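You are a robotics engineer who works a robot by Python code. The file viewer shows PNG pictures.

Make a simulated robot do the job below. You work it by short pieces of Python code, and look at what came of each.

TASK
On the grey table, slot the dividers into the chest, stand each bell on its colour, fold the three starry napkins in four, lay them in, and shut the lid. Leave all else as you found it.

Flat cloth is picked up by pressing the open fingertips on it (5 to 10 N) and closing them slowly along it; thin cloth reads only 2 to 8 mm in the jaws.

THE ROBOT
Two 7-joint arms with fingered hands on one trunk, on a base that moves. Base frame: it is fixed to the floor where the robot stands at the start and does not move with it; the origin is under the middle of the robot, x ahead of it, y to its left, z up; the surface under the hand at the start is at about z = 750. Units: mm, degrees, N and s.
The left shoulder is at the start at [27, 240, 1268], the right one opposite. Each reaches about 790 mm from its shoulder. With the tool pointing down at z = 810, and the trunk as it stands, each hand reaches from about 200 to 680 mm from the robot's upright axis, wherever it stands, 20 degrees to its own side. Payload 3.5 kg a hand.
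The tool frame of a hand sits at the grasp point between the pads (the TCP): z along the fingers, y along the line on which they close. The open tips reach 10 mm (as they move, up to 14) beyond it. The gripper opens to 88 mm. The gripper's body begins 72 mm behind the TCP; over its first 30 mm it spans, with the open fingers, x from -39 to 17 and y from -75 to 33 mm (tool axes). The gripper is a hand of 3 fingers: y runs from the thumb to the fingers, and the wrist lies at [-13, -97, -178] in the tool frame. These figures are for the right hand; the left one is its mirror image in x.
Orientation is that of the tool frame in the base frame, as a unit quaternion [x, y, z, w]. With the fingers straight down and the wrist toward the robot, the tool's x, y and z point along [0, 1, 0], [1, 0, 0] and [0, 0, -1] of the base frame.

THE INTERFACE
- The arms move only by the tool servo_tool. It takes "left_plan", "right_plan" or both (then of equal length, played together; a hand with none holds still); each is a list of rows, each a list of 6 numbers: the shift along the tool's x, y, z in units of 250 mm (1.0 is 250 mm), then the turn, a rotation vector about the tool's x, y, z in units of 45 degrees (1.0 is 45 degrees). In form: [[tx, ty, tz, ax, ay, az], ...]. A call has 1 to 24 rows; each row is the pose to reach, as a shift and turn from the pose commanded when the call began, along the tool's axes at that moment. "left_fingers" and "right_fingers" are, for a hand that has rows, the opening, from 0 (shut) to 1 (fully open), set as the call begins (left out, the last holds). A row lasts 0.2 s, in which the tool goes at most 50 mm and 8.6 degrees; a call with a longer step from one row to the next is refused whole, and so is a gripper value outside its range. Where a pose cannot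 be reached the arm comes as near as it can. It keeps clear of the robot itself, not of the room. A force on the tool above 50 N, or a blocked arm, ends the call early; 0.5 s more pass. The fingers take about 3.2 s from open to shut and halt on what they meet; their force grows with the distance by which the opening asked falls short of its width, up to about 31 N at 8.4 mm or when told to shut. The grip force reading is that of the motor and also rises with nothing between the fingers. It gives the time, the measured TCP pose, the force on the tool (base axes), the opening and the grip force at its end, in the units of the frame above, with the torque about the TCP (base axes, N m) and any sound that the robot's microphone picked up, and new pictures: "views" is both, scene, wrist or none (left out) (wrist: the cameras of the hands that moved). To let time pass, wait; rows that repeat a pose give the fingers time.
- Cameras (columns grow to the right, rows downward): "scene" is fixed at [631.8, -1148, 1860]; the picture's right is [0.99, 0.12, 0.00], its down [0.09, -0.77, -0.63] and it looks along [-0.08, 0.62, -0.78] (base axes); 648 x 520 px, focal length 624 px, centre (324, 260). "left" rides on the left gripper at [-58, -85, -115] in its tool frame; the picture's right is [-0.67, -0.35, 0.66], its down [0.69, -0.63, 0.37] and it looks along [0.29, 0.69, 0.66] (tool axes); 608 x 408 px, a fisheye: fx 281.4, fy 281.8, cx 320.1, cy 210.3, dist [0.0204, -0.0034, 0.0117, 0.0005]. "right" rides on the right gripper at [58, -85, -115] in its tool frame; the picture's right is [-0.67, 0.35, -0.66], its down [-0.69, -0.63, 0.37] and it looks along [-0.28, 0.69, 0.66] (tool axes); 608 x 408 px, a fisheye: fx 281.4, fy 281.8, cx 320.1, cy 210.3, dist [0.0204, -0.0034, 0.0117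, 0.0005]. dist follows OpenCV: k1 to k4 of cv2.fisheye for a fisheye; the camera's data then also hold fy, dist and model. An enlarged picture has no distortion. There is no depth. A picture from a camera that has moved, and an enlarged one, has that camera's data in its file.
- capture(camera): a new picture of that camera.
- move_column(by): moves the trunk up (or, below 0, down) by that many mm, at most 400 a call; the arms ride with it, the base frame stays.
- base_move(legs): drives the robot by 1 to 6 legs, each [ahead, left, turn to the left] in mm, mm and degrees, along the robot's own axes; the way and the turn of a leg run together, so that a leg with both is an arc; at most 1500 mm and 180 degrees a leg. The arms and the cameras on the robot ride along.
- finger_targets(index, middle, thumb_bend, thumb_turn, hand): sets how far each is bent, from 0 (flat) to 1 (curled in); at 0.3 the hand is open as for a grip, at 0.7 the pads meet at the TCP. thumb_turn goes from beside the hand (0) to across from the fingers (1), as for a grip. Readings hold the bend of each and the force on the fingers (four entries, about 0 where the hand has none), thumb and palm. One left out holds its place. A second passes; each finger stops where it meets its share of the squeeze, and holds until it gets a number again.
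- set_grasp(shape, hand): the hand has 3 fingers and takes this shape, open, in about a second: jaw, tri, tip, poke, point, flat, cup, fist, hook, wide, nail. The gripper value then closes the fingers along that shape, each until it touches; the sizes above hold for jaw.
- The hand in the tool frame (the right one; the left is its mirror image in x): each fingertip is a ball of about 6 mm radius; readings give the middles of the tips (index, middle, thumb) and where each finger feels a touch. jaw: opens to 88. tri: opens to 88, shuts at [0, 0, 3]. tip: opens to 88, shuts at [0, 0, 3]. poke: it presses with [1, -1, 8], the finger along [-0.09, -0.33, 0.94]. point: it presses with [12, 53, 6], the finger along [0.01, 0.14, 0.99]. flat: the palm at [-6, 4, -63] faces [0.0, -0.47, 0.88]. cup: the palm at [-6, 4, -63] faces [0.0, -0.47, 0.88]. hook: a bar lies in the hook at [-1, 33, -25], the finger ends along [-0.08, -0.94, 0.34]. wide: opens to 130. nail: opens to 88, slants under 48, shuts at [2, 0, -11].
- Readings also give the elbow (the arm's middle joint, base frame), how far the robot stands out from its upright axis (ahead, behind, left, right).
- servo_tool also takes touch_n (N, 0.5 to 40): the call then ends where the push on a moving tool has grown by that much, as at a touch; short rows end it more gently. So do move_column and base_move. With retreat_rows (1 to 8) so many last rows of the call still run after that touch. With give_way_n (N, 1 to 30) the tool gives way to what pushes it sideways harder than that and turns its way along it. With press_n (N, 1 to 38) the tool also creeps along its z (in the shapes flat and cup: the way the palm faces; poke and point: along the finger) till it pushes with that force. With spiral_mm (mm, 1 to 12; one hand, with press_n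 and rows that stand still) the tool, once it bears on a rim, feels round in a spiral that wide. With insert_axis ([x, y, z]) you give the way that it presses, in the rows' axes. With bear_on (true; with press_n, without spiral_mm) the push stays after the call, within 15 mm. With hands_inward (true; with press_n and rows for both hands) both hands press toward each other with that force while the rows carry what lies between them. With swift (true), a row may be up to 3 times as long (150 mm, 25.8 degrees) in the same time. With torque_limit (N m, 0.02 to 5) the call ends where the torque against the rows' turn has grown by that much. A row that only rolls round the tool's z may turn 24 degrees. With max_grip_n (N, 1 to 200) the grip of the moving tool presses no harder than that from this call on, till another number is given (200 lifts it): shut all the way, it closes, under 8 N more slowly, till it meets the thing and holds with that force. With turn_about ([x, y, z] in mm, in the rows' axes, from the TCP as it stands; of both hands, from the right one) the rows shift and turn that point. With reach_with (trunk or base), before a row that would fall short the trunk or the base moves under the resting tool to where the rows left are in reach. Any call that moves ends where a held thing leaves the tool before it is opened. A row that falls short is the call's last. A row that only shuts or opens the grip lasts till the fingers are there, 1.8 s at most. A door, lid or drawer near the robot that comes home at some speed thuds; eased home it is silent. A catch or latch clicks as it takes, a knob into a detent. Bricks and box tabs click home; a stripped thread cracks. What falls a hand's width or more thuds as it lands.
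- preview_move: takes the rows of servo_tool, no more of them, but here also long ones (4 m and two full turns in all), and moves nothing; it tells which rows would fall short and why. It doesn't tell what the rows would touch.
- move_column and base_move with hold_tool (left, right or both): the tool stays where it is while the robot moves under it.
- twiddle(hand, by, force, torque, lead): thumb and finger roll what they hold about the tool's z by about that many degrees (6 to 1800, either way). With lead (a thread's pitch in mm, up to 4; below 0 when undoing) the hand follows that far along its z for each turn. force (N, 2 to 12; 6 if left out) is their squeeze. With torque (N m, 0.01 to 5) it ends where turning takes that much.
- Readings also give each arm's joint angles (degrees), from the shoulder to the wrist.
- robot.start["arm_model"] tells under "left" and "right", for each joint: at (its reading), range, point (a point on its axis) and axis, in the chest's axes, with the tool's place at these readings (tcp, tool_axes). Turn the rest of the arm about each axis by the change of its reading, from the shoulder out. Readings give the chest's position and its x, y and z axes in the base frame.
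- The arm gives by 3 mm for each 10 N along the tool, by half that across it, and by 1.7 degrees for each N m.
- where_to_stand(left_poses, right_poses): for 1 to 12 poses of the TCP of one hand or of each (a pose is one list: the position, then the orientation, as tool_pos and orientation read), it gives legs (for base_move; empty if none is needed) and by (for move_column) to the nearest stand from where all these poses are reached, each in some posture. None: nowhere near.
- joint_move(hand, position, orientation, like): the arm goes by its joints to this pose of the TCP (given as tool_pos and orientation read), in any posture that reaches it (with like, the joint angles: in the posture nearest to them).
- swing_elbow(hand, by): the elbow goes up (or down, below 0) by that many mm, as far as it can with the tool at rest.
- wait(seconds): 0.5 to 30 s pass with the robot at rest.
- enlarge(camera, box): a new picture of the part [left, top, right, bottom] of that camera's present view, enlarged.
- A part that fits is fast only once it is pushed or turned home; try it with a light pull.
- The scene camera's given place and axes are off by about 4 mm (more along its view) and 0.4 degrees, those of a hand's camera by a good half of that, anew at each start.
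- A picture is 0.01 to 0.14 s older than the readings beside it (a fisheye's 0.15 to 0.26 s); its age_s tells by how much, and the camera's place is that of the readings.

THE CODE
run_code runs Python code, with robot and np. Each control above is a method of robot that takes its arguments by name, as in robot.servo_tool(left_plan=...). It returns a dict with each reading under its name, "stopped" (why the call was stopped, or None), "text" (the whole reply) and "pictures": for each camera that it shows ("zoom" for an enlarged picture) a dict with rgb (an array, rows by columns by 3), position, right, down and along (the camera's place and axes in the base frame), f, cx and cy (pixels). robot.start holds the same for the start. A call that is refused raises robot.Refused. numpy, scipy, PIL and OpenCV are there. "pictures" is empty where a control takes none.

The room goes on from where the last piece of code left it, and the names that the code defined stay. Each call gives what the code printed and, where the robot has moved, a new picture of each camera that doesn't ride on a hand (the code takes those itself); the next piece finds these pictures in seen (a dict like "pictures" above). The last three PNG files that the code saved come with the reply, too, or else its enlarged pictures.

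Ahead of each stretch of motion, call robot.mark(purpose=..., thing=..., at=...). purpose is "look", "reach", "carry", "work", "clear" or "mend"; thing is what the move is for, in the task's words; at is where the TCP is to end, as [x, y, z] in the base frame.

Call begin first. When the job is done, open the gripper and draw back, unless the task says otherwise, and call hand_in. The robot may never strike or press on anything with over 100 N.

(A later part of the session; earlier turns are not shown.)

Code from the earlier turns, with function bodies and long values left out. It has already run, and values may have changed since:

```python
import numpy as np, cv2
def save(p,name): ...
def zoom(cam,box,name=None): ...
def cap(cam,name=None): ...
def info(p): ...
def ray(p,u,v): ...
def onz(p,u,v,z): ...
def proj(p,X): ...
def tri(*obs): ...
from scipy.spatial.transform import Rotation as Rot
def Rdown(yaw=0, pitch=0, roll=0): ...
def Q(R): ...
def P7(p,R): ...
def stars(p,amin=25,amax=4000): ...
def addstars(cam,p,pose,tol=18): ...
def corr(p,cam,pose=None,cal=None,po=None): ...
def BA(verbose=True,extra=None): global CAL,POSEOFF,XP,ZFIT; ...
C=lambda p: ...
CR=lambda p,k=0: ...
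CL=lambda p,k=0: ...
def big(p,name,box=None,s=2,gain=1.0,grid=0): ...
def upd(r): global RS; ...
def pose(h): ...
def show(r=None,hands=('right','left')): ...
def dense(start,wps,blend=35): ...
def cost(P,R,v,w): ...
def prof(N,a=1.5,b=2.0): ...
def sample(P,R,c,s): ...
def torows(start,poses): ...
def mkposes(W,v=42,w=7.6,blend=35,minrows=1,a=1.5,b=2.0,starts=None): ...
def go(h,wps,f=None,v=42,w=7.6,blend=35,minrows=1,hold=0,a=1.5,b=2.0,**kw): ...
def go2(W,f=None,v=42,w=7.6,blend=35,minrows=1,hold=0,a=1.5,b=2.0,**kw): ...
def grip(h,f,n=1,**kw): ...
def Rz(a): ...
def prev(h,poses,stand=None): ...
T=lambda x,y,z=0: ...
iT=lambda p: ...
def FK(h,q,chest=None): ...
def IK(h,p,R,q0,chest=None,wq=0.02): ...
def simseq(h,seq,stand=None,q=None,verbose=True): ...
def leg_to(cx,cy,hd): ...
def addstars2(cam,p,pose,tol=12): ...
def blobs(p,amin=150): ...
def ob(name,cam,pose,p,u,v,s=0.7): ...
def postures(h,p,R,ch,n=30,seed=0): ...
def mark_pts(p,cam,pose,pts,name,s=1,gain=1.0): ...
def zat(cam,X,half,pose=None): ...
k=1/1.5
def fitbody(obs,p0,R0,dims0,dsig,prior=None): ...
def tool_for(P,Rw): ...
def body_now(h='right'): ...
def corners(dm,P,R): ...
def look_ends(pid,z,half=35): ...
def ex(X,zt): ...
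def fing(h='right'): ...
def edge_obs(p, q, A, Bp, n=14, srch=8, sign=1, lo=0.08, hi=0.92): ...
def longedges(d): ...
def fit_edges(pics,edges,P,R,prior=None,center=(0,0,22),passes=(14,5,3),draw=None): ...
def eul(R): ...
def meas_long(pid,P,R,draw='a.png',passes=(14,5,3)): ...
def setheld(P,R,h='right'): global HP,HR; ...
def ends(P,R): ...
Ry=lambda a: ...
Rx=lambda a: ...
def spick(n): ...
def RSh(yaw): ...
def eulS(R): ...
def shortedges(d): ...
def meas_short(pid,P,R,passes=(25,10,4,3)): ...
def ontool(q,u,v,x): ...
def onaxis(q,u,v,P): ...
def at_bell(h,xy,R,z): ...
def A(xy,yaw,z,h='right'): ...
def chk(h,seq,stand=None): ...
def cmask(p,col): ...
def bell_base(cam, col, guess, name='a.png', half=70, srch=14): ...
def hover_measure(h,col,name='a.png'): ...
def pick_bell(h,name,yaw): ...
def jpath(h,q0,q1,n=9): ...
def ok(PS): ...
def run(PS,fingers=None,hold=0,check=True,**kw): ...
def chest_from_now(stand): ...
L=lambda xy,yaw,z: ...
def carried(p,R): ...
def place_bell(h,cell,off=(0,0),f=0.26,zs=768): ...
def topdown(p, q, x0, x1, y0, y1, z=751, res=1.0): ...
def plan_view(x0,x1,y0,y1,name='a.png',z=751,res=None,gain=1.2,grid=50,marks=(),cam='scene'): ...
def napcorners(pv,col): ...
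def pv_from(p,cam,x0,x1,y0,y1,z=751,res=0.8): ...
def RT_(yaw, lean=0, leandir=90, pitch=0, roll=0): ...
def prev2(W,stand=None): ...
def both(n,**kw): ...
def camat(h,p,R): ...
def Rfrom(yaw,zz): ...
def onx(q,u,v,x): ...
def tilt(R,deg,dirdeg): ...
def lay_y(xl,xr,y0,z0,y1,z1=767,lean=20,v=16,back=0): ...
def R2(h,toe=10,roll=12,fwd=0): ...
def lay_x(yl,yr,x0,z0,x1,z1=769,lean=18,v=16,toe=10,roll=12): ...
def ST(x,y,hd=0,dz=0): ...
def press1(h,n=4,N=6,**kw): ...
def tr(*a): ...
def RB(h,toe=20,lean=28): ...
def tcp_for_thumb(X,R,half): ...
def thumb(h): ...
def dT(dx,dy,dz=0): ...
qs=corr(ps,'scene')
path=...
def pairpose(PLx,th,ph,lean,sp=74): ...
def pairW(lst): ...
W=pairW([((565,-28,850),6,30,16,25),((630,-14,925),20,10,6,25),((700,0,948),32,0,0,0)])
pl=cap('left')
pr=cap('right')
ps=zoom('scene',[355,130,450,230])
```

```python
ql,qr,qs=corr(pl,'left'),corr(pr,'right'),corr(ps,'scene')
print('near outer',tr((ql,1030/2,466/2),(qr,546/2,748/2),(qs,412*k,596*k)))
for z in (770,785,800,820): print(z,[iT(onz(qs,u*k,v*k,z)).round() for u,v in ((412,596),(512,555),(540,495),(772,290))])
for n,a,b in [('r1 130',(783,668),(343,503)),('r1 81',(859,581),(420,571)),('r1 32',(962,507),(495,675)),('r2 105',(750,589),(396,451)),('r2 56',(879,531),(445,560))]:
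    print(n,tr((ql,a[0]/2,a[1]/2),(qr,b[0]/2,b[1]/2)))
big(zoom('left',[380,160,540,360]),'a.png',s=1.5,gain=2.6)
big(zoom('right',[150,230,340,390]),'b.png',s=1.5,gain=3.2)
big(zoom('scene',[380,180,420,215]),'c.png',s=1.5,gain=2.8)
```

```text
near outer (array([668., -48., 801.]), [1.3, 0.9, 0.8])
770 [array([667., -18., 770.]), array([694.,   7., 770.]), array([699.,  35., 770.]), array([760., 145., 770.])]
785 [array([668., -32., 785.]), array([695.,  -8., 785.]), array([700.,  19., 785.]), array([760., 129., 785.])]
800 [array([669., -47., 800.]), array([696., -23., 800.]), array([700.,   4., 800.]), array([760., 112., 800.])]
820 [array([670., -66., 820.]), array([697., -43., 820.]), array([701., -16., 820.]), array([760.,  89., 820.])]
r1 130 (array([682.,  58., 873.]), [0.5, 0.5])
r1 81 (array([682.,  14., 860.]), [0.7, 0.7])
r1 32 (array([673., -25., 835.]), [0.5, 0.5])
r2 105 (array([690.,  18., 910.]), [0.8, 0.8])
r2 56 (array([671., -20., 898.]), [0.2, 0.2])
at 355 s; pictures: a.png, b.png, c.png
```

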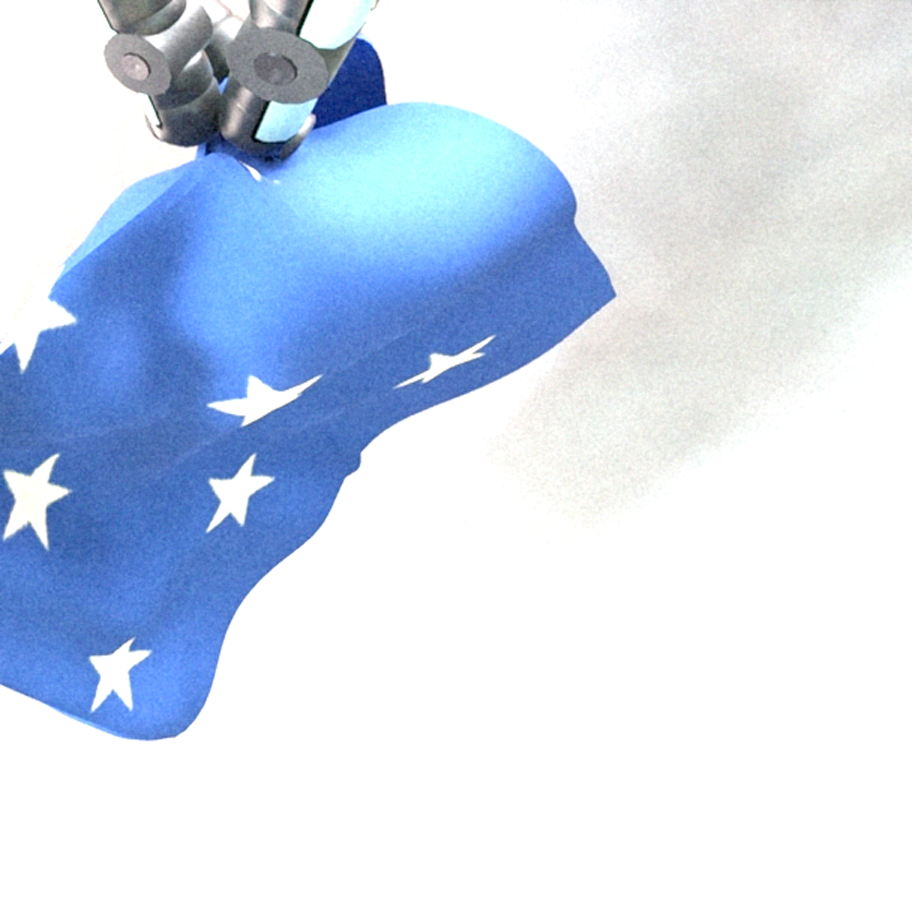

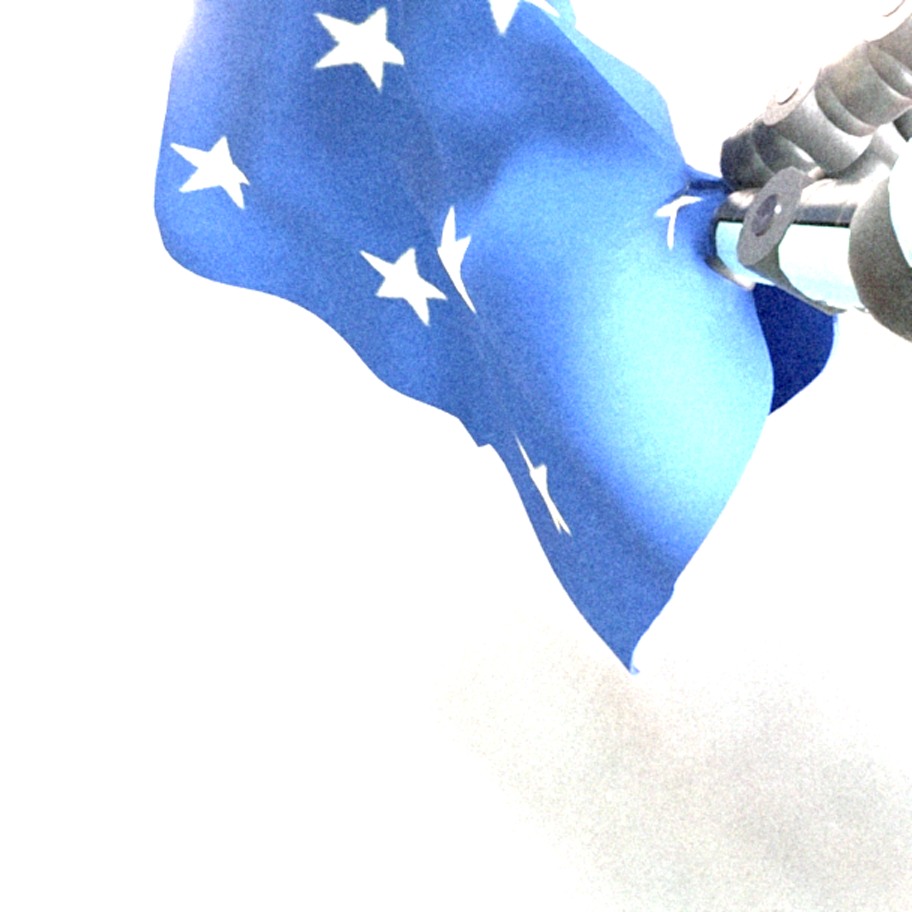

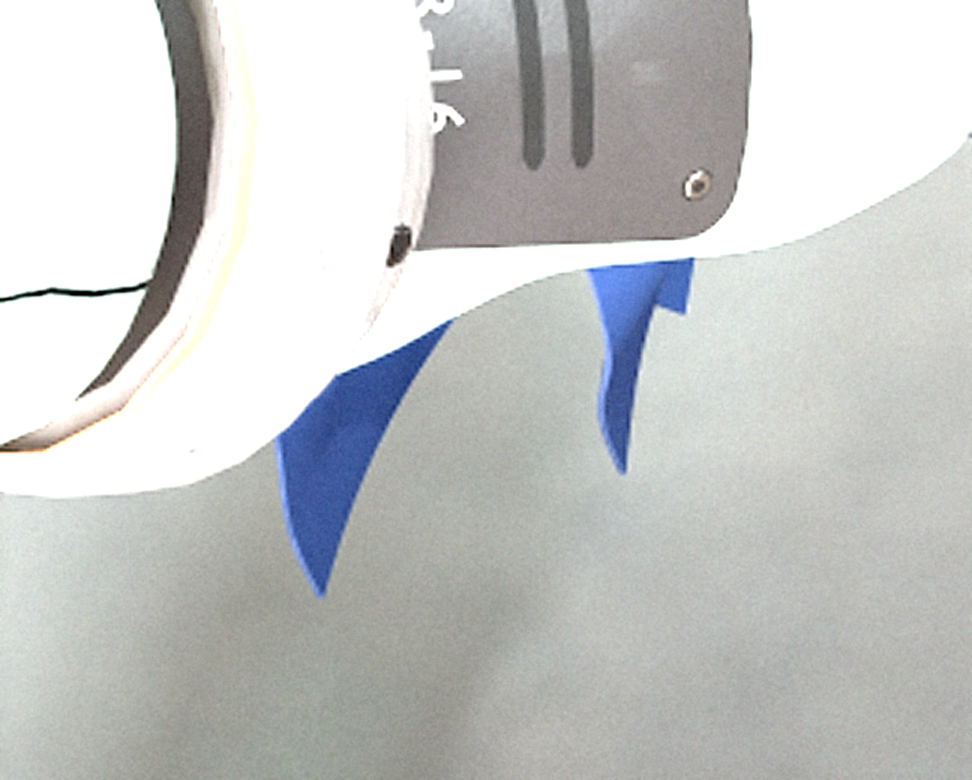

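```python
print('near inner',tr((corr(zoom('left',[380,160,540,360]),'left'),358*k,467*k),(corr(zoom('right',[150,230,340,390]),'right'),480*k,446*k)))
robot.mark(purpose='mend',thing='blue napkin',at=T(620,60,1040).tolist())
PL,RLq=pose('left'); PR,RRq=pose('right')
go('left',[(PL+dT(0,6,10),RLq)],f=0.4,minrows=3)
W={'left':[(PL+dT(0,50,45),RLq,25),(T(560,300,960),R2('left',15,10,10))],
   'right':[(PR+dT(-5,0,25),RRq,20),(T(650,-10,1010),R2('right',5,20),40),(T(620,70,1042),R2('right',0,15))]}
go2(W,v=34,hold=4); show()
pl=cap('left'); pr=cap('right'); ps=zoom('scene',[315,60,465,200])
big(pl,'a.png',s=2,grid=50,gain=1.8); big(pr,'b.png',s=2,grid=50,gain=2.0); big(ps,'c.png',s=1.5,grid=50,gain=2.2)
```

```text
near inner (array([693.,  19., 784.]), [0.4, 0.4])
t 360.4 stopped: None base [44.9, 5.2, -5.5] chest [67.6, 4.6, 1133.2]
right [ 624.5    8.9 1041.4] yaw -6.0 z [ 0.024  0.252 -0.968] F [-2.0, -1.1, -1.1] M [0.33, -0.44, -0.05] w 0.0 gf 14.2 elbow [394.0, -297.0, 1201.0] q [104.9, 34.2, -74.1, 87.6, 89.7, -84.4, 110.8]
left [586.5 241.4 960.8] yaw -20.7 z [ 0.146 -0.186 -0.972] F [-0.3, -0.2, 1.7] M [0.12, 0.05, 0.17] w 34.2 gf 0.1 elbow [270.0, 499.0, 1211.0] q [87.1, 96.7, -89.7, 121.7, 67.6, -30.8, 62.2]
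at 361 s; pictures: scene, a.png, b.png, c.png
```

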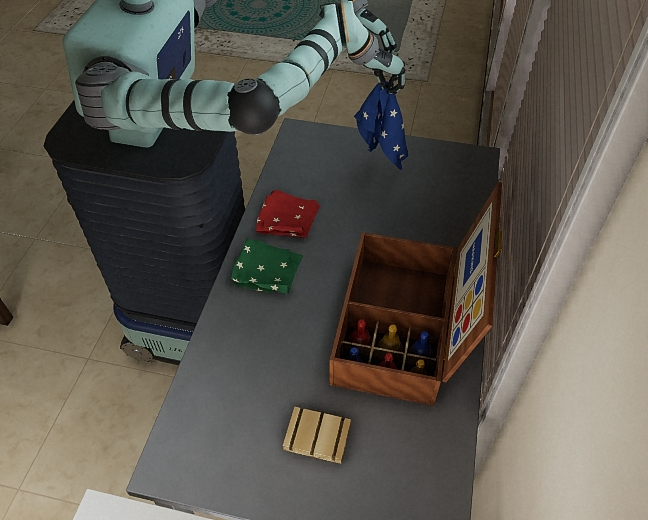

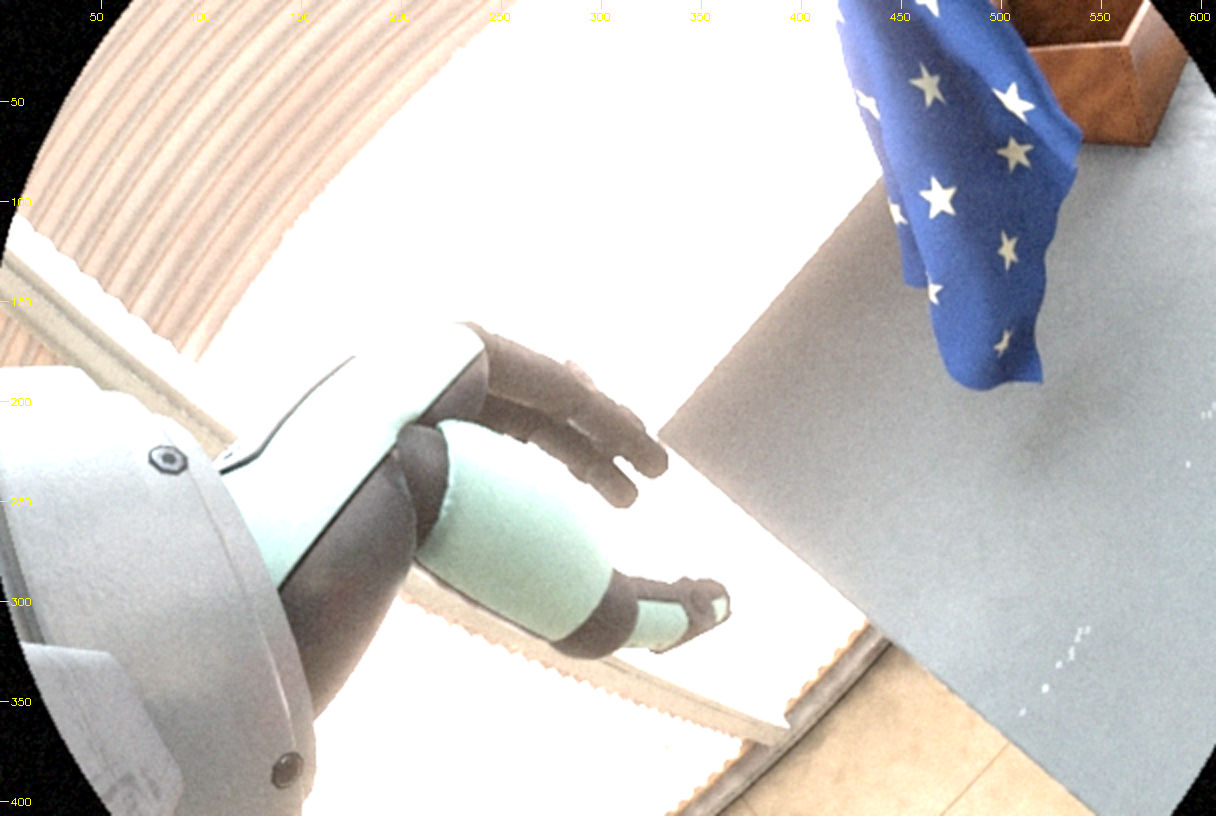

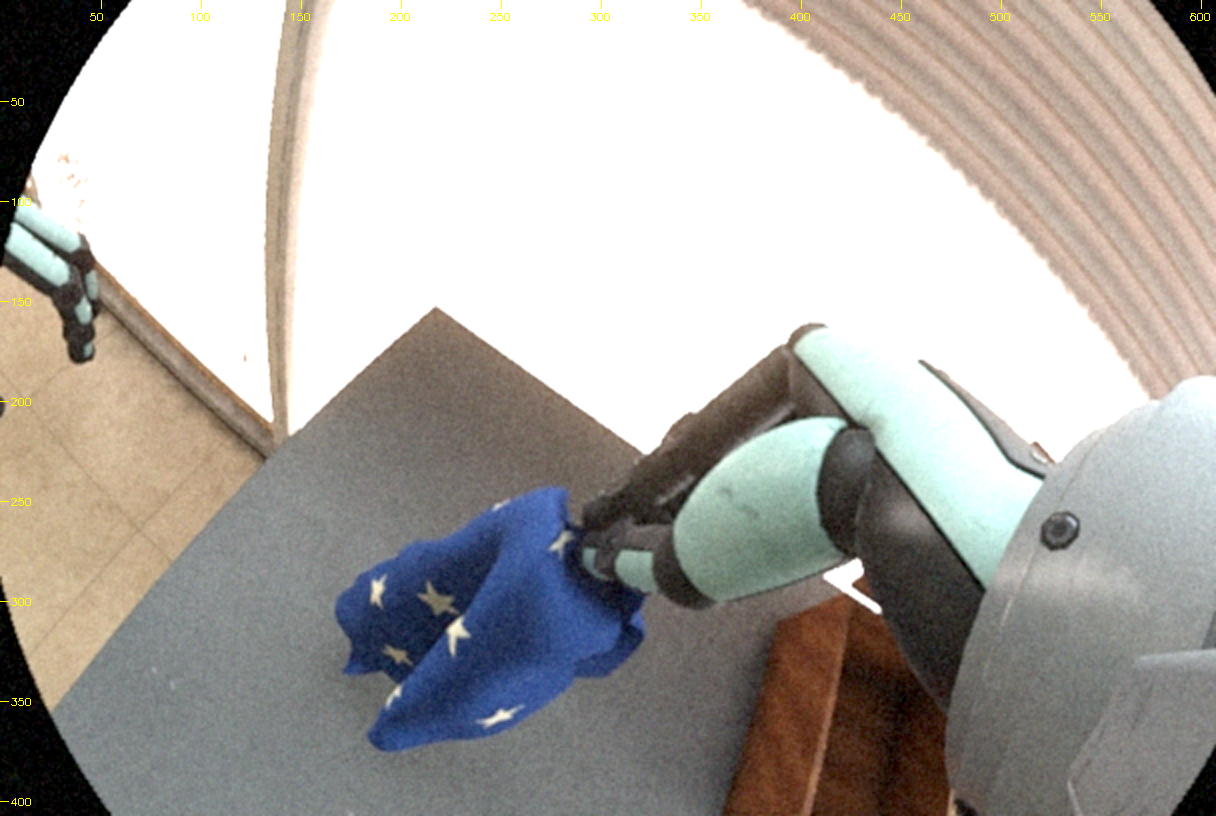

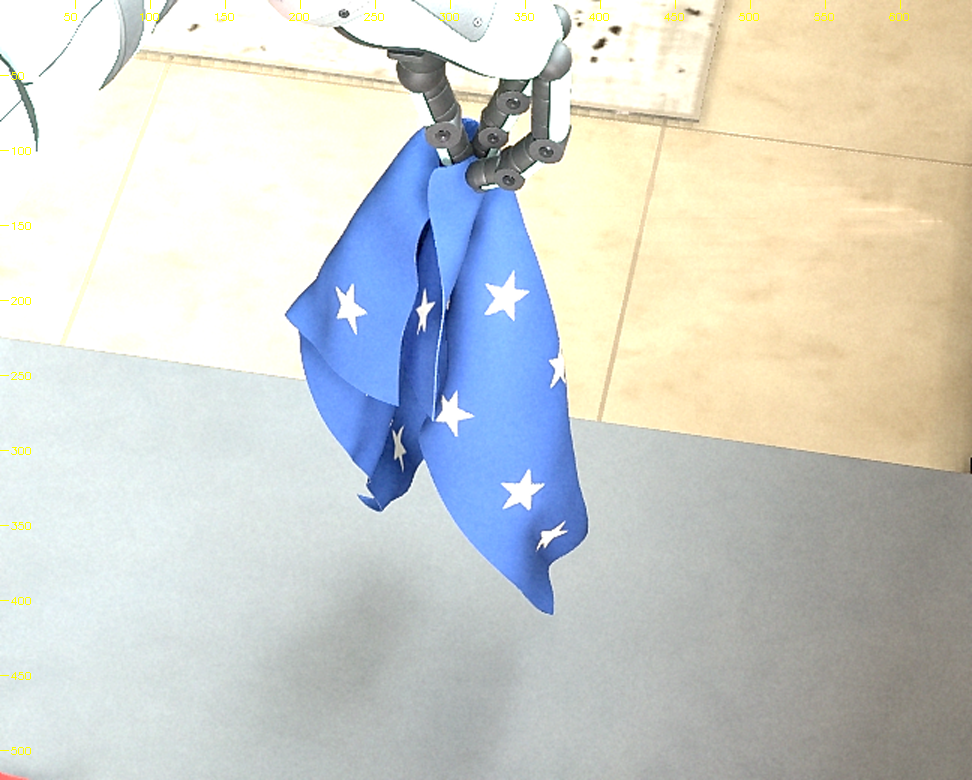

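```python
ql,qr,qs=corr(pl,'left'),corr(pr,'right'),corr(ps,'scene')
print('near lower',tr((ql,1041/2,382/2),(qr,343/2,673/2),(qs,358*k,495*k)))
for z in (770,780,790,800): print(z,'far lower',iT(onz(qs,552*k,614*k,z)).round(),iT(onz(ql,905/2,285/2,z)).round(),'keel',iT(onz(ql,975/2,390/2,z)).round(),iT(onz(qr,335/2,612/2,z)).round())
print('star',tr((ql,938/2,197/2),(qr,377/2,592/2)),tr((ql,1014/2,153/2),(qr,397/2,656/2)),tr((ql,927/2,85/2),(qr,438/2,598/2)),tr((ql,1013/2,102/2),(qr,457/2,635/2)))
big(zoom('left',[410,0,560,200]),'a.png',s=1.5,gain=1.8)
```

```text
near lower (array([574., 127., 812.]), [0.5, 0.6, 0.2])
770 far lower [669. 114. 770.] [745.  54. 770.] keel [634. 123. 770.] [609. 158. 770.]
780 far lower [669. 103. 780.] [735.  62. 780.] keel [627. 129. 780.] [607. 157. 780.]
790 far lower [670.  92. 790.] [725.  70. 790.] keel [621. 135. 790.] [606. 155. 790.]
800 far lower [671.  81. 800.] [714.  78. 800.] keel [614. 140. 800.] [604. 154. 800.]
star (array([598., 127., 927.]), [0.6, 0.6]) (array([575., 103., 934.]), [4.0, 4.0]) (array([598., 103., 969.]), [0.0, 0.0]) (array([586.,  85., 948.]), [11.0, 11.0])
at 362 s; pictures: a.png
```

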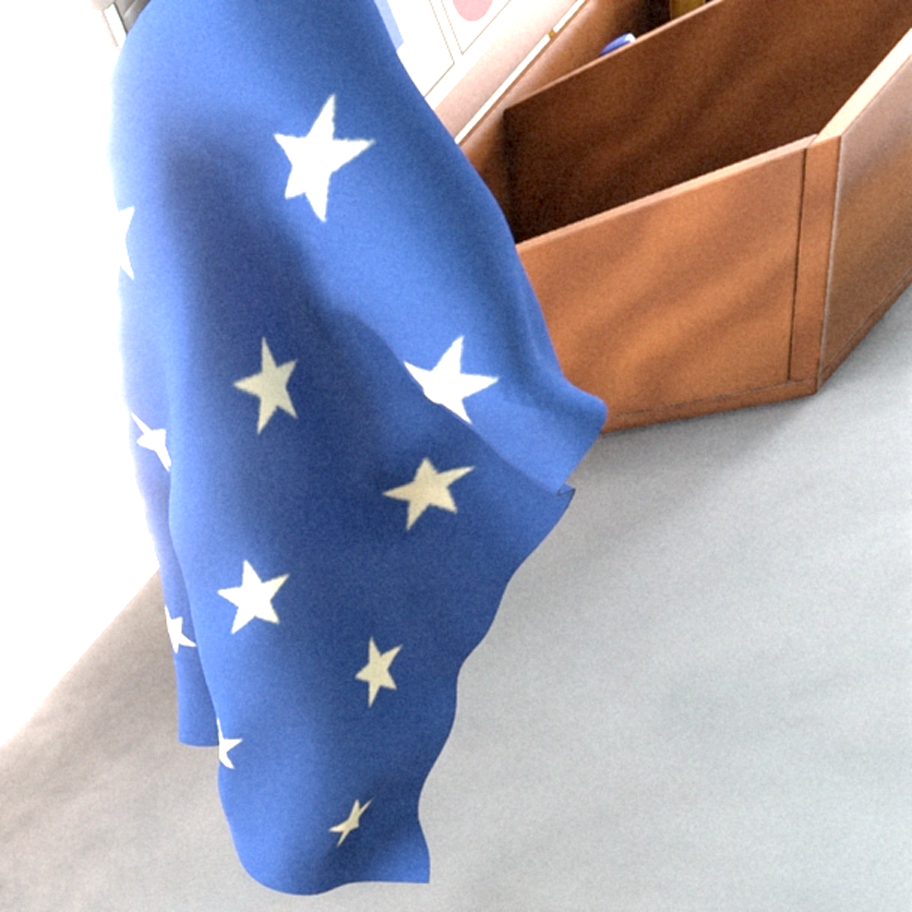

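```python
robot.mark(purpose='mend',thing='blue napkin',at=T(620,-60,840).tolist())
W={'right':[(T(620,125,1012),R2('right',0,15),14),(T(620,105,985),R2('right',0,18),12),(T(620,45,945),R2('right',0,22),20),(T(620,-20,888),R2('right',0,25),20),(T(620,-60,840),R2('right',0,25))],
   'left':[(T(570,310,945),R2('left',12,10,8),20),(T(590,290,900),R2('left',8,8,6),20),(T(612,200,835),R2('left',0,5,0))]}
go2(W,v=22,f={'left':0.5},hold=2); show()
pv=plan_view(470,790,-110,210,'a.png',z=753,grid=50,gain=2.2); 
pl=cap('left'); pr=cap('right')
big(pl,'b.png',s=2,gain=1.6); big(pr,'c.png',s=2,gain=2.0)
```

```text
t 366.0 stopped: None base [44.9, 5.2, -5.5] chest [67.9, 3.5, 1133.2]
right [ 611.3 -122.   839.8] yaw -5.8 z [ 0.047  0.419 -0.907] F [-1.5, -1.0, -2.0] M [0.22, -0.45, -0.08] w 0.0 gf 14.0 elbow [333.0, -419.0, 1073.0] q [73.1, 50.7, -76.9, 98.6, 54.0, -51.0, 105.2]
left [628.9 137.6 835.9] yaw -5.9 z [-0.003 -0.086 -0.996] F [-0.2, 1.4, 0.2] M [-0.31, -0.06, 0.03] w 42.4 gf 0.1 elbow [397.0, 403.0, 1129.0] q [81.6, 62.4, -89.4, 104.0, 59.2, -58.2, 99.2]
at 366 s; pictures: scene, a.png, b.png, c.png
```

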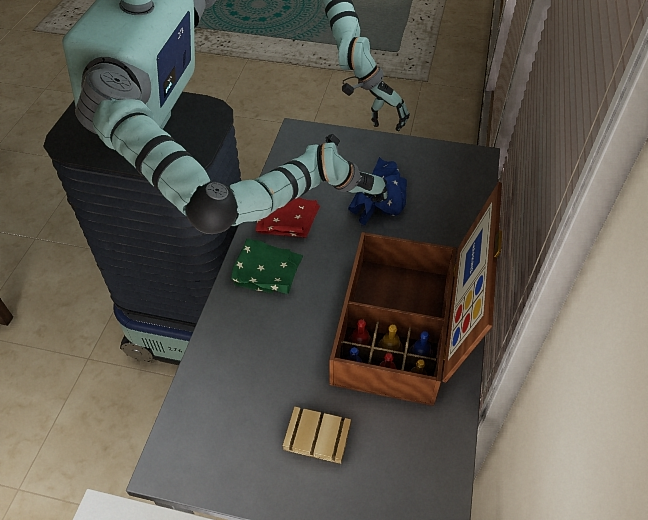

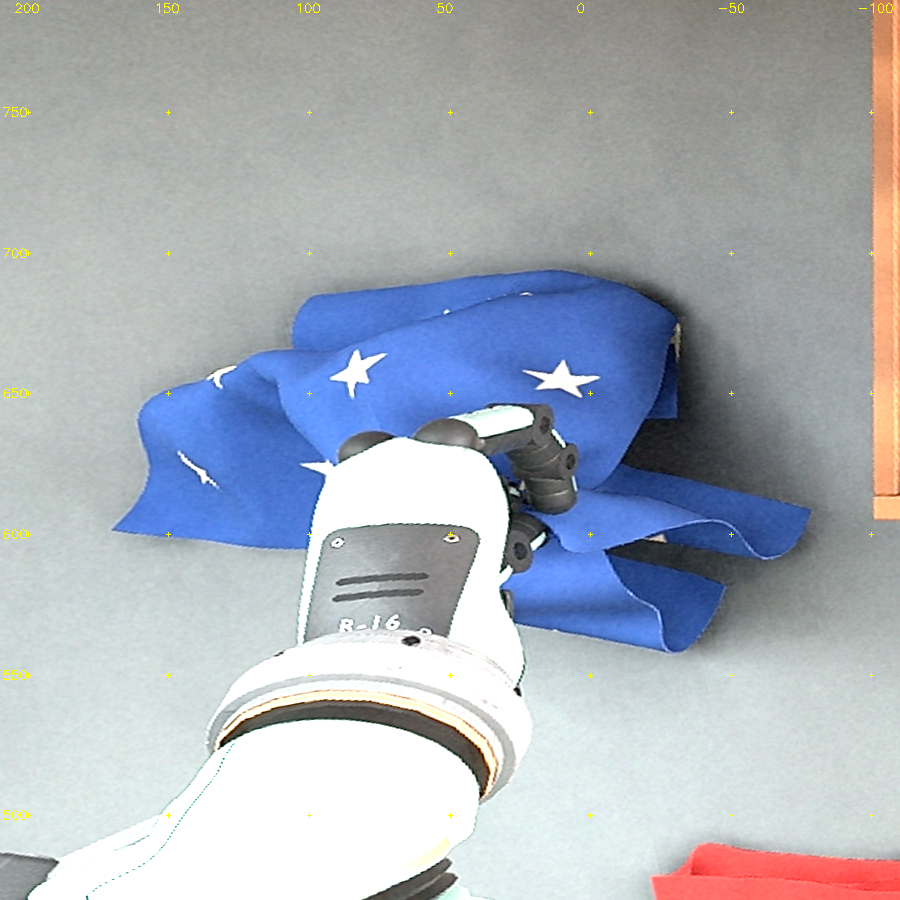

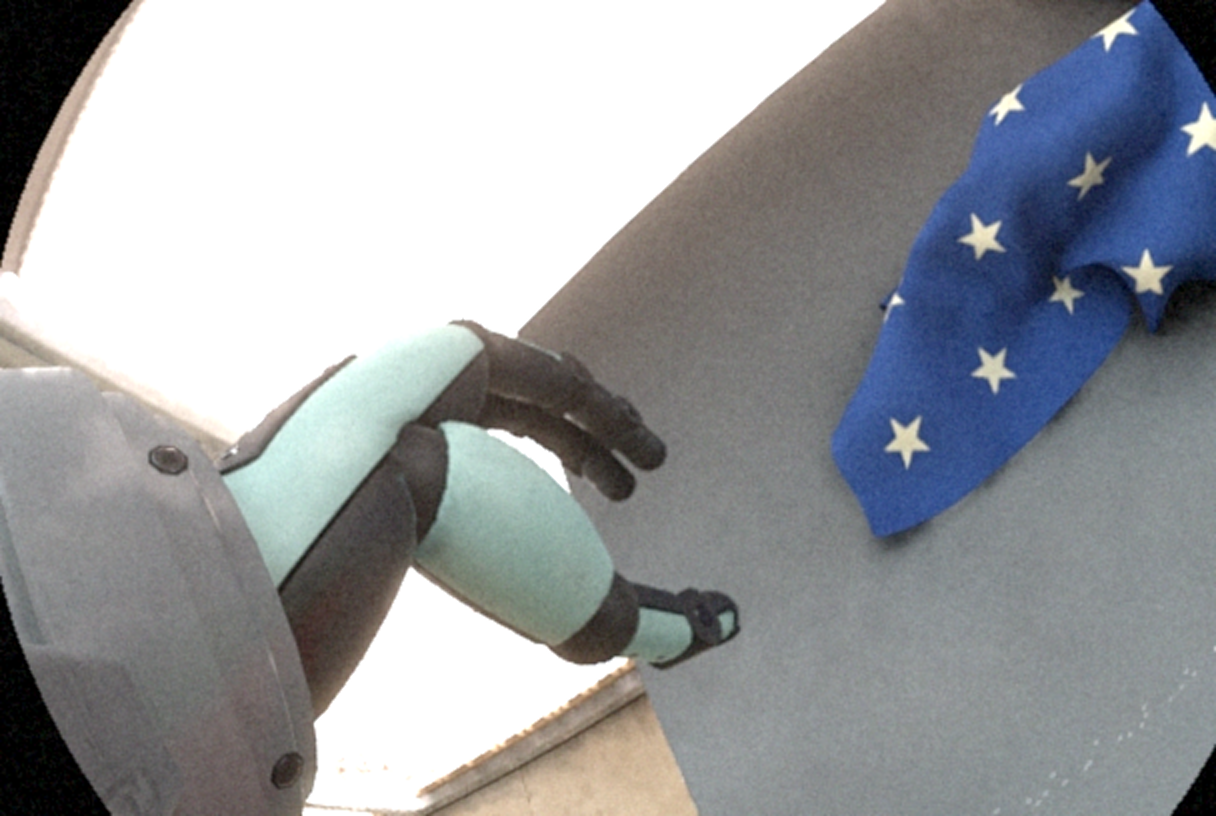

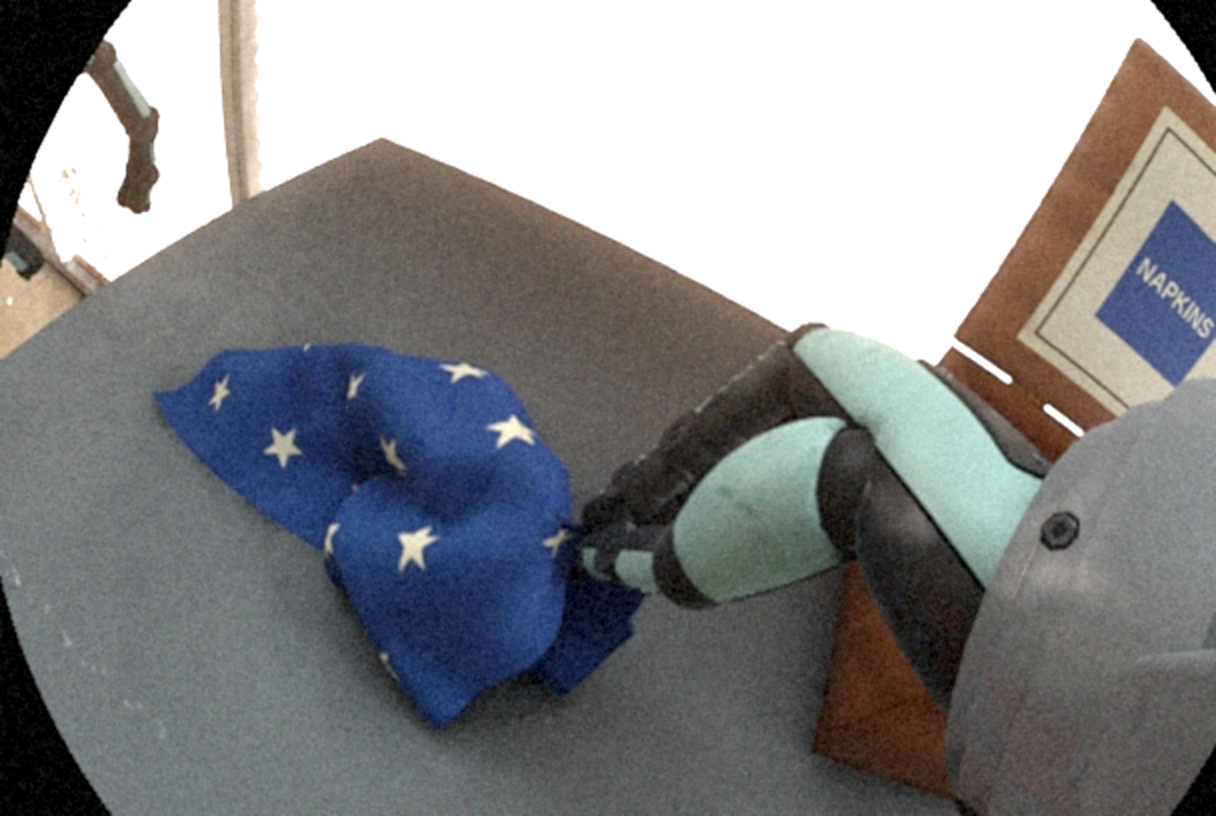

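```python
robot.mark(purpose='mend',thing='blue napkin',at=T(700,-62,795).tolist())
go('right',[(T(660,-66,835),R2('right',0,18,8),20),(T(700,-62,797),R2('right',0,10,12))],v=22)
go('right',[(T(704,-62,797),R2('right',0,10,12))],f=0.36,minrows=4)
W={'right':[(T(700,-66,835),R2('right',0,10,12),15),(T(585,-50,835),RT_(22,4,200))],
   'left':[(T(606,175,825),RT_(-20,3,160))]}
go2(W,v=34,f={'left':0.3,'right':0.3},hold=2); show()
pv=plan_view(490,810,-110,210,'a.png',z=753,grid=50,gain=2.2); 
pl=cap('left'); pr=cap('right')
big(pl,'b.png',s=2,gain=1.6,grid=50); big(pr,'c.png',s=2,gain=2.0,grid=50)
```

```text
t 371.1 stopped: None base [44.9, 5.2, -5.5] chest [67.4, 3.6, 1134.6]
right [ 577.1 -108.7  835. ] yaw 16.0 z [ 0.068  0.017 -0.998] F [-1.2, -0.1, -0.3] M [0.35, -0.31, -0.15] w 26.8 gf 0.0 elbow [354.0, -396.0, 1099.0] q [80.9, 47.6, -85.7, 104.9, 53.8, -63.5, 91.0]
left [620.9 112.7 825.2] yaw -25.3 z [ 0.045 -0.019 -0.999] F [-0.4, 0.1, -0.3] M [0.06, 0.06, -0.02] w 26.4 gf 0.0 elbow [401.0, 396.0, 1125.0] q [81.2, 60.5, -91.3, 103.2, 54.0, -47.7, 80.3]
at 371 s; pictures: scene, a.png, b.png, c.png
```

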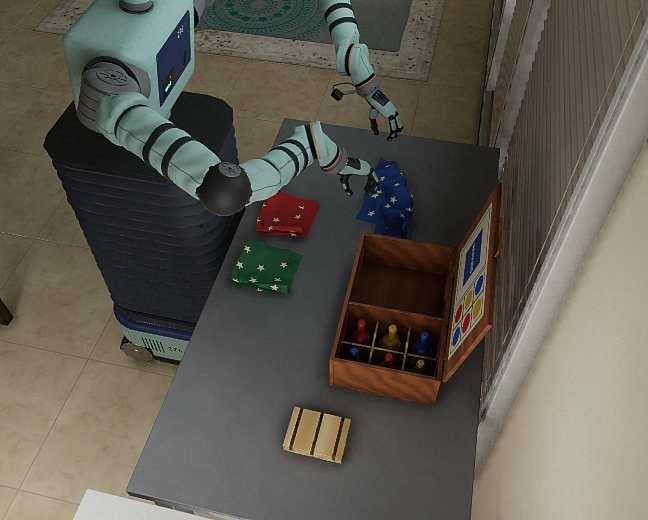

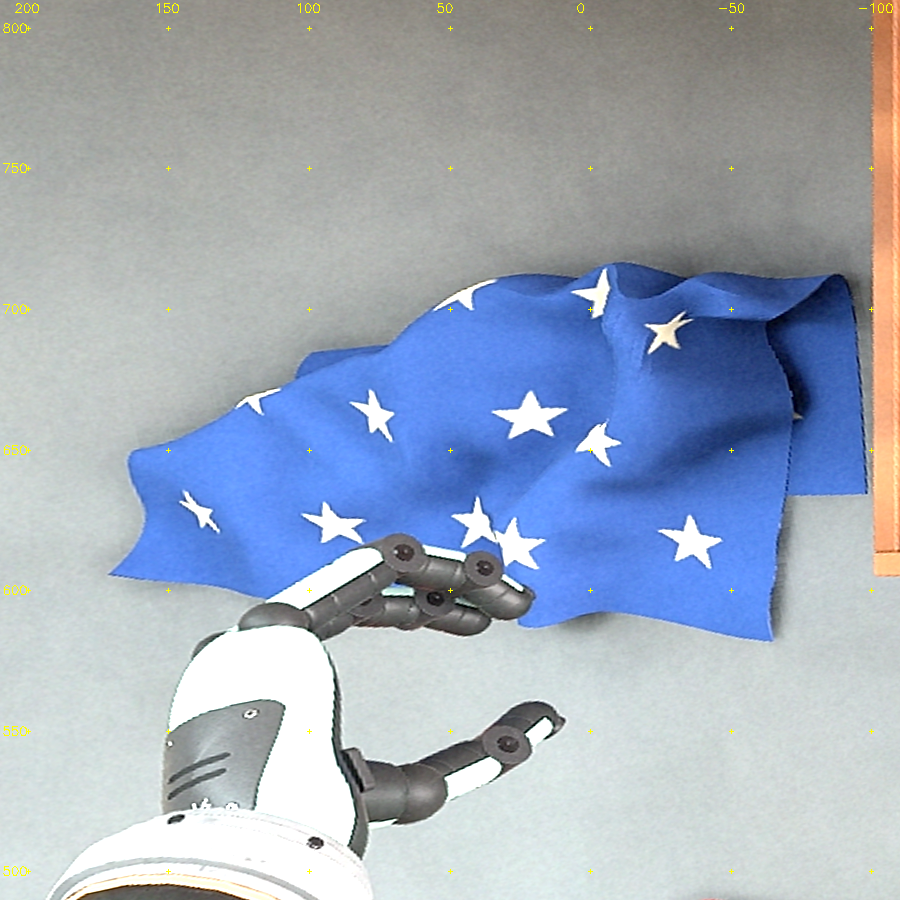

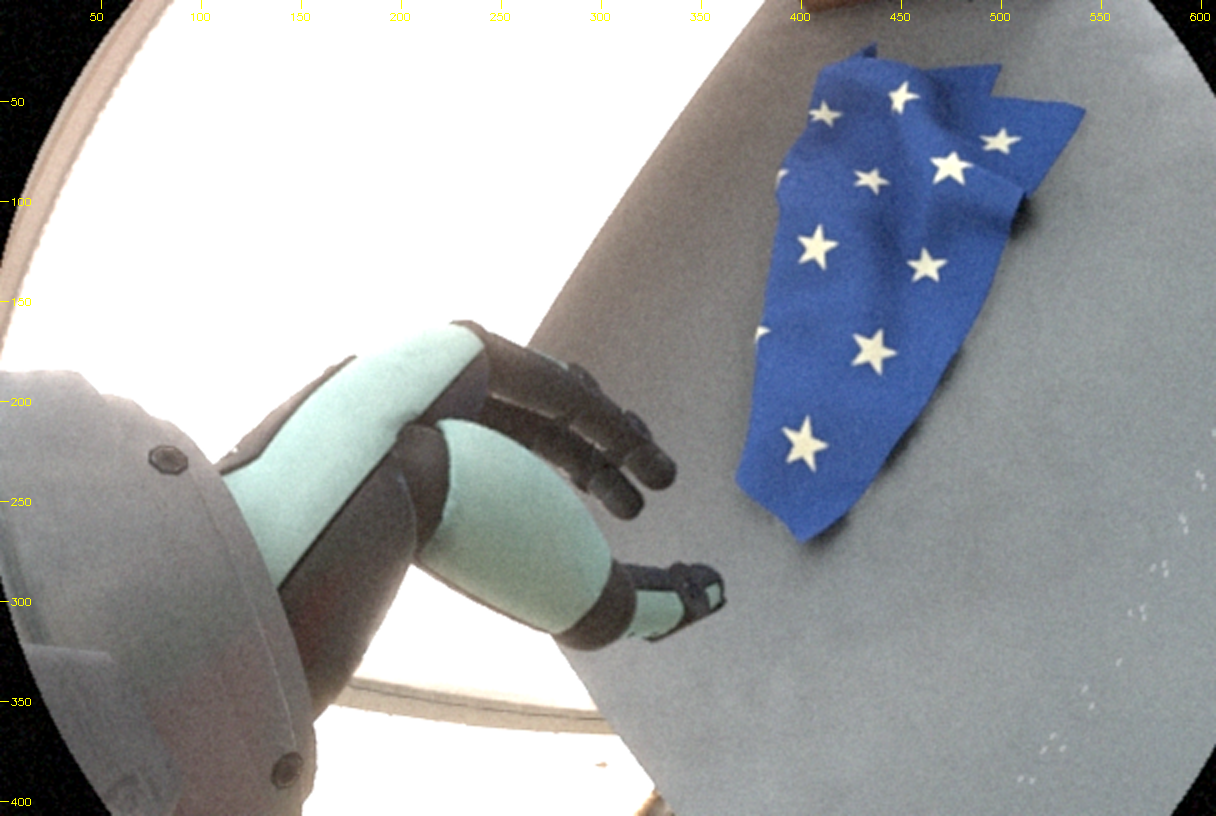

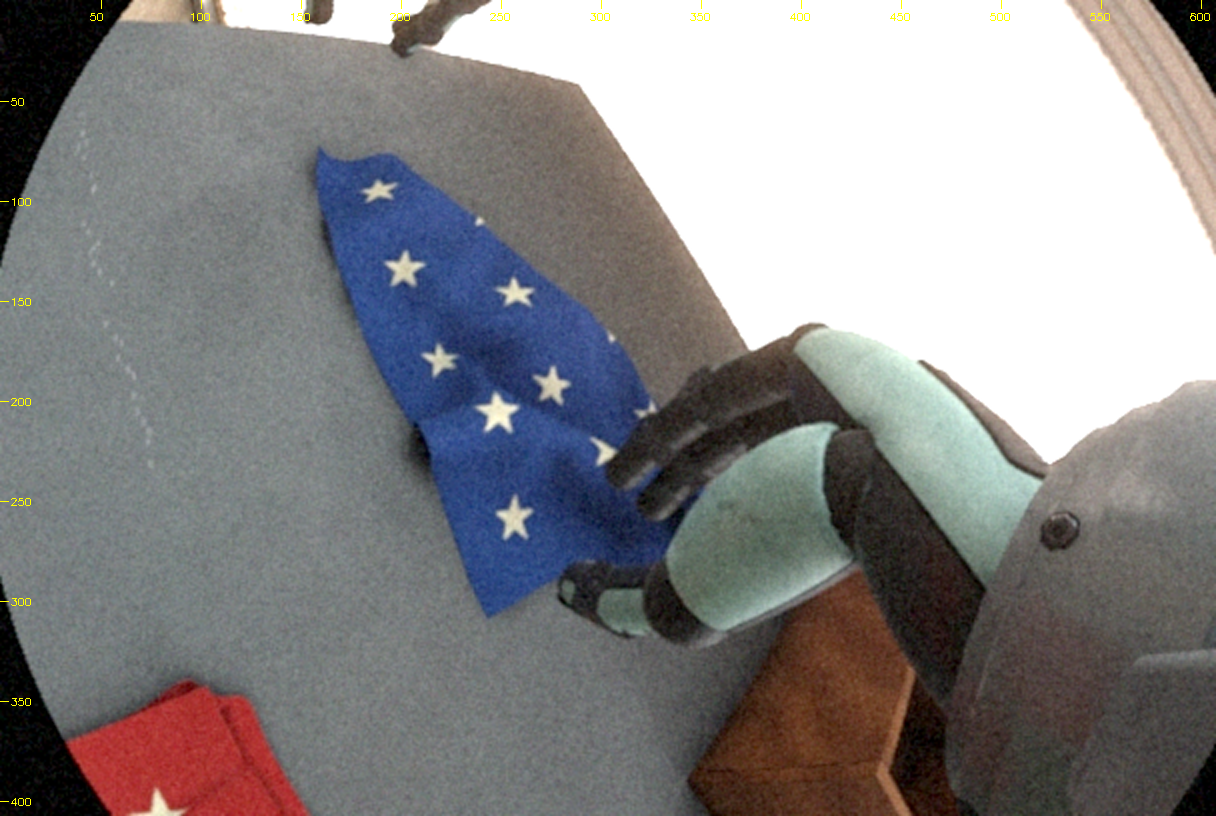

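```python
show()
```

```text
t 371.1 stopped: None base [44.9, 5.2, -5.5] chest [67.4, 3.6, 1134.6]
right [ 577.1 -108.7  835. ] yaw 16.0 z [ 0.068  0.017 -0.998] F [-1.2, -0.1, -0.3] M [0.35, -0.31, -0.15] w 26.8 gf 0.0 elbow [354.0, -396.0, 1099.0] q [80.9, 47.6, -85.7, 104.9, 53.8, -63.5, 91.0]
left [620.9 112.7 825.2] yaw -25.3 z [ 0.045 -0.019 -0.999] F [-0.4, 0.1, -0.3] M [0.06, 0.06, -0.02] w 26.4 gf 0.0 elbow [401.0, 396.0, 1125.0] q [81.2, 60.5, -91.3, 103.2, 54.0, -47.7, 80.3]
at 371 s; pictures: none, as the robot has not moved
```

```python
plan_view(300,900,-380,300,'a.png',gain=1.2)
pl=cap('left'); pr=cap('right')
big(pl,'b.png',s=2,gain=1.2,grid=50); big(pr,'c.png',s=2,gain=1.2,grid=50)
```

```text
at 371 s; pictures: a.png, b.png, c.png
```

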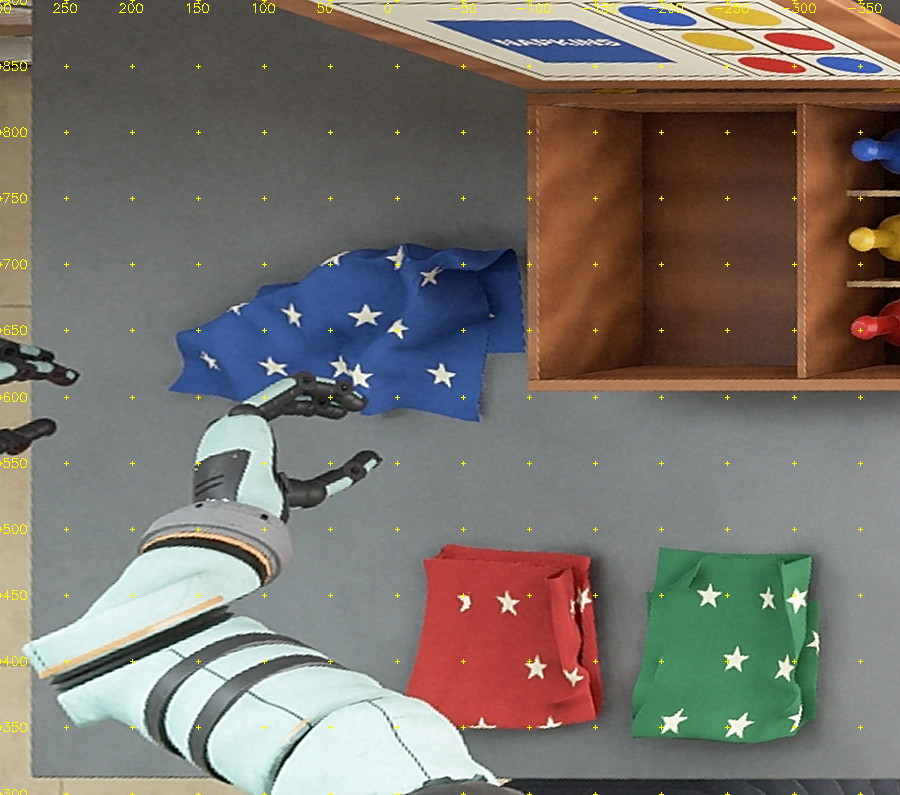

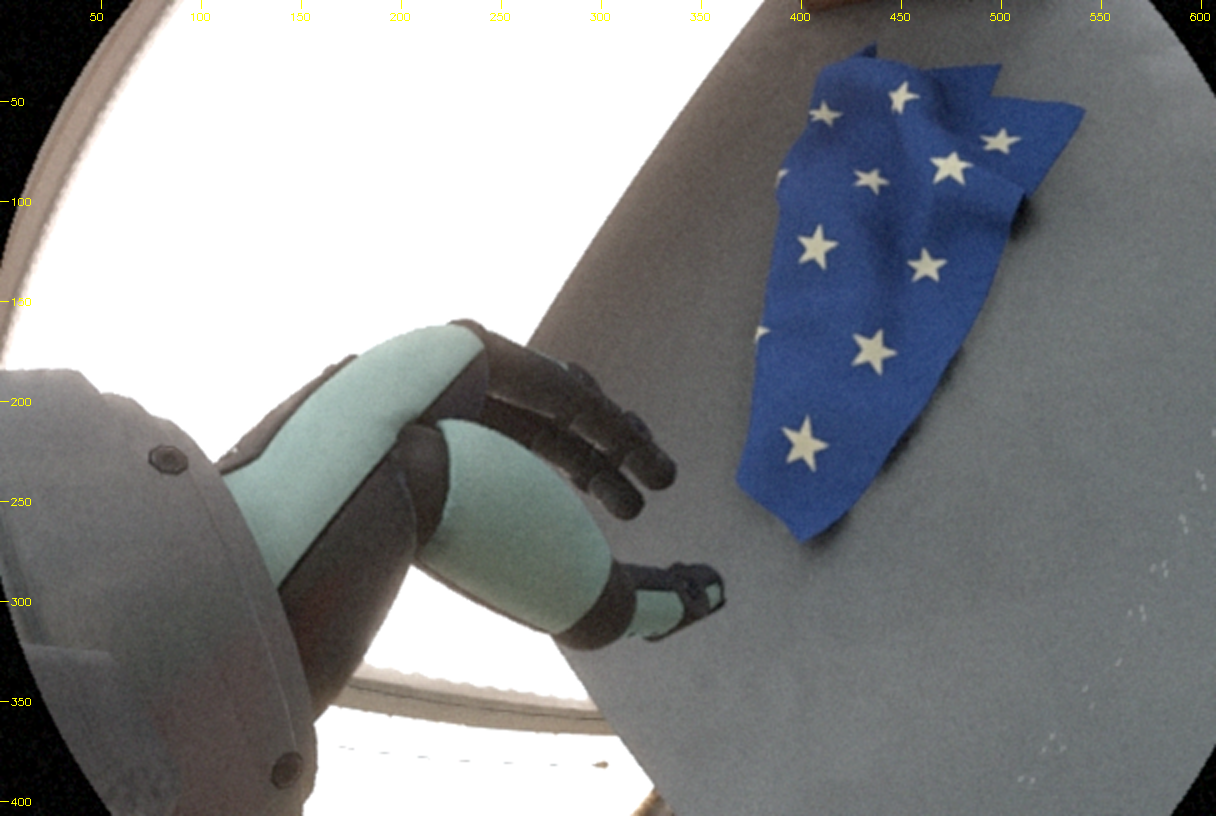

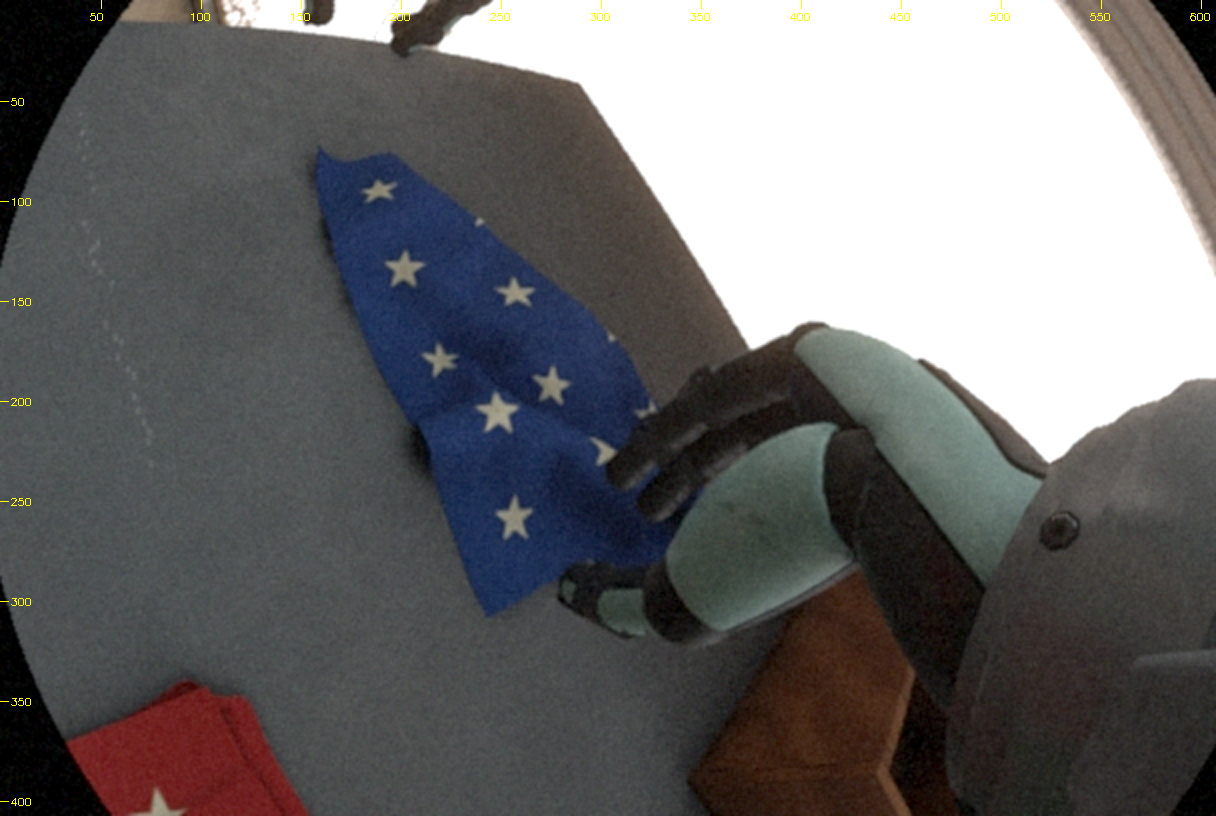

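```python
cl=corr(pl,'left'); cr=corr(pr,'right')
print('A',tr((cl,401,271),(cr,159.5,73)))
print('B',tr((cl,542,54),(cr,243.5,307)))
print('A2',tr((cl,368,240),(cr,196,76)))
z=zoom('left',[340,170,480,290]); big(z,'a.png',s=1.5,gain=1.6)
z=zoom('right',[140,55,260,160]); big(z,'b.png',s=1.5,gain=1.8)
```

```text
A (array([607., 161., 761.]), [0.2, 0.2])
B (array([582., -61., 753.]), [0.6, 0.6])
A2 (array([647., 155., 762.]), [0.4, 0.4])
at 371 s; pictures: a.png, b.png
```

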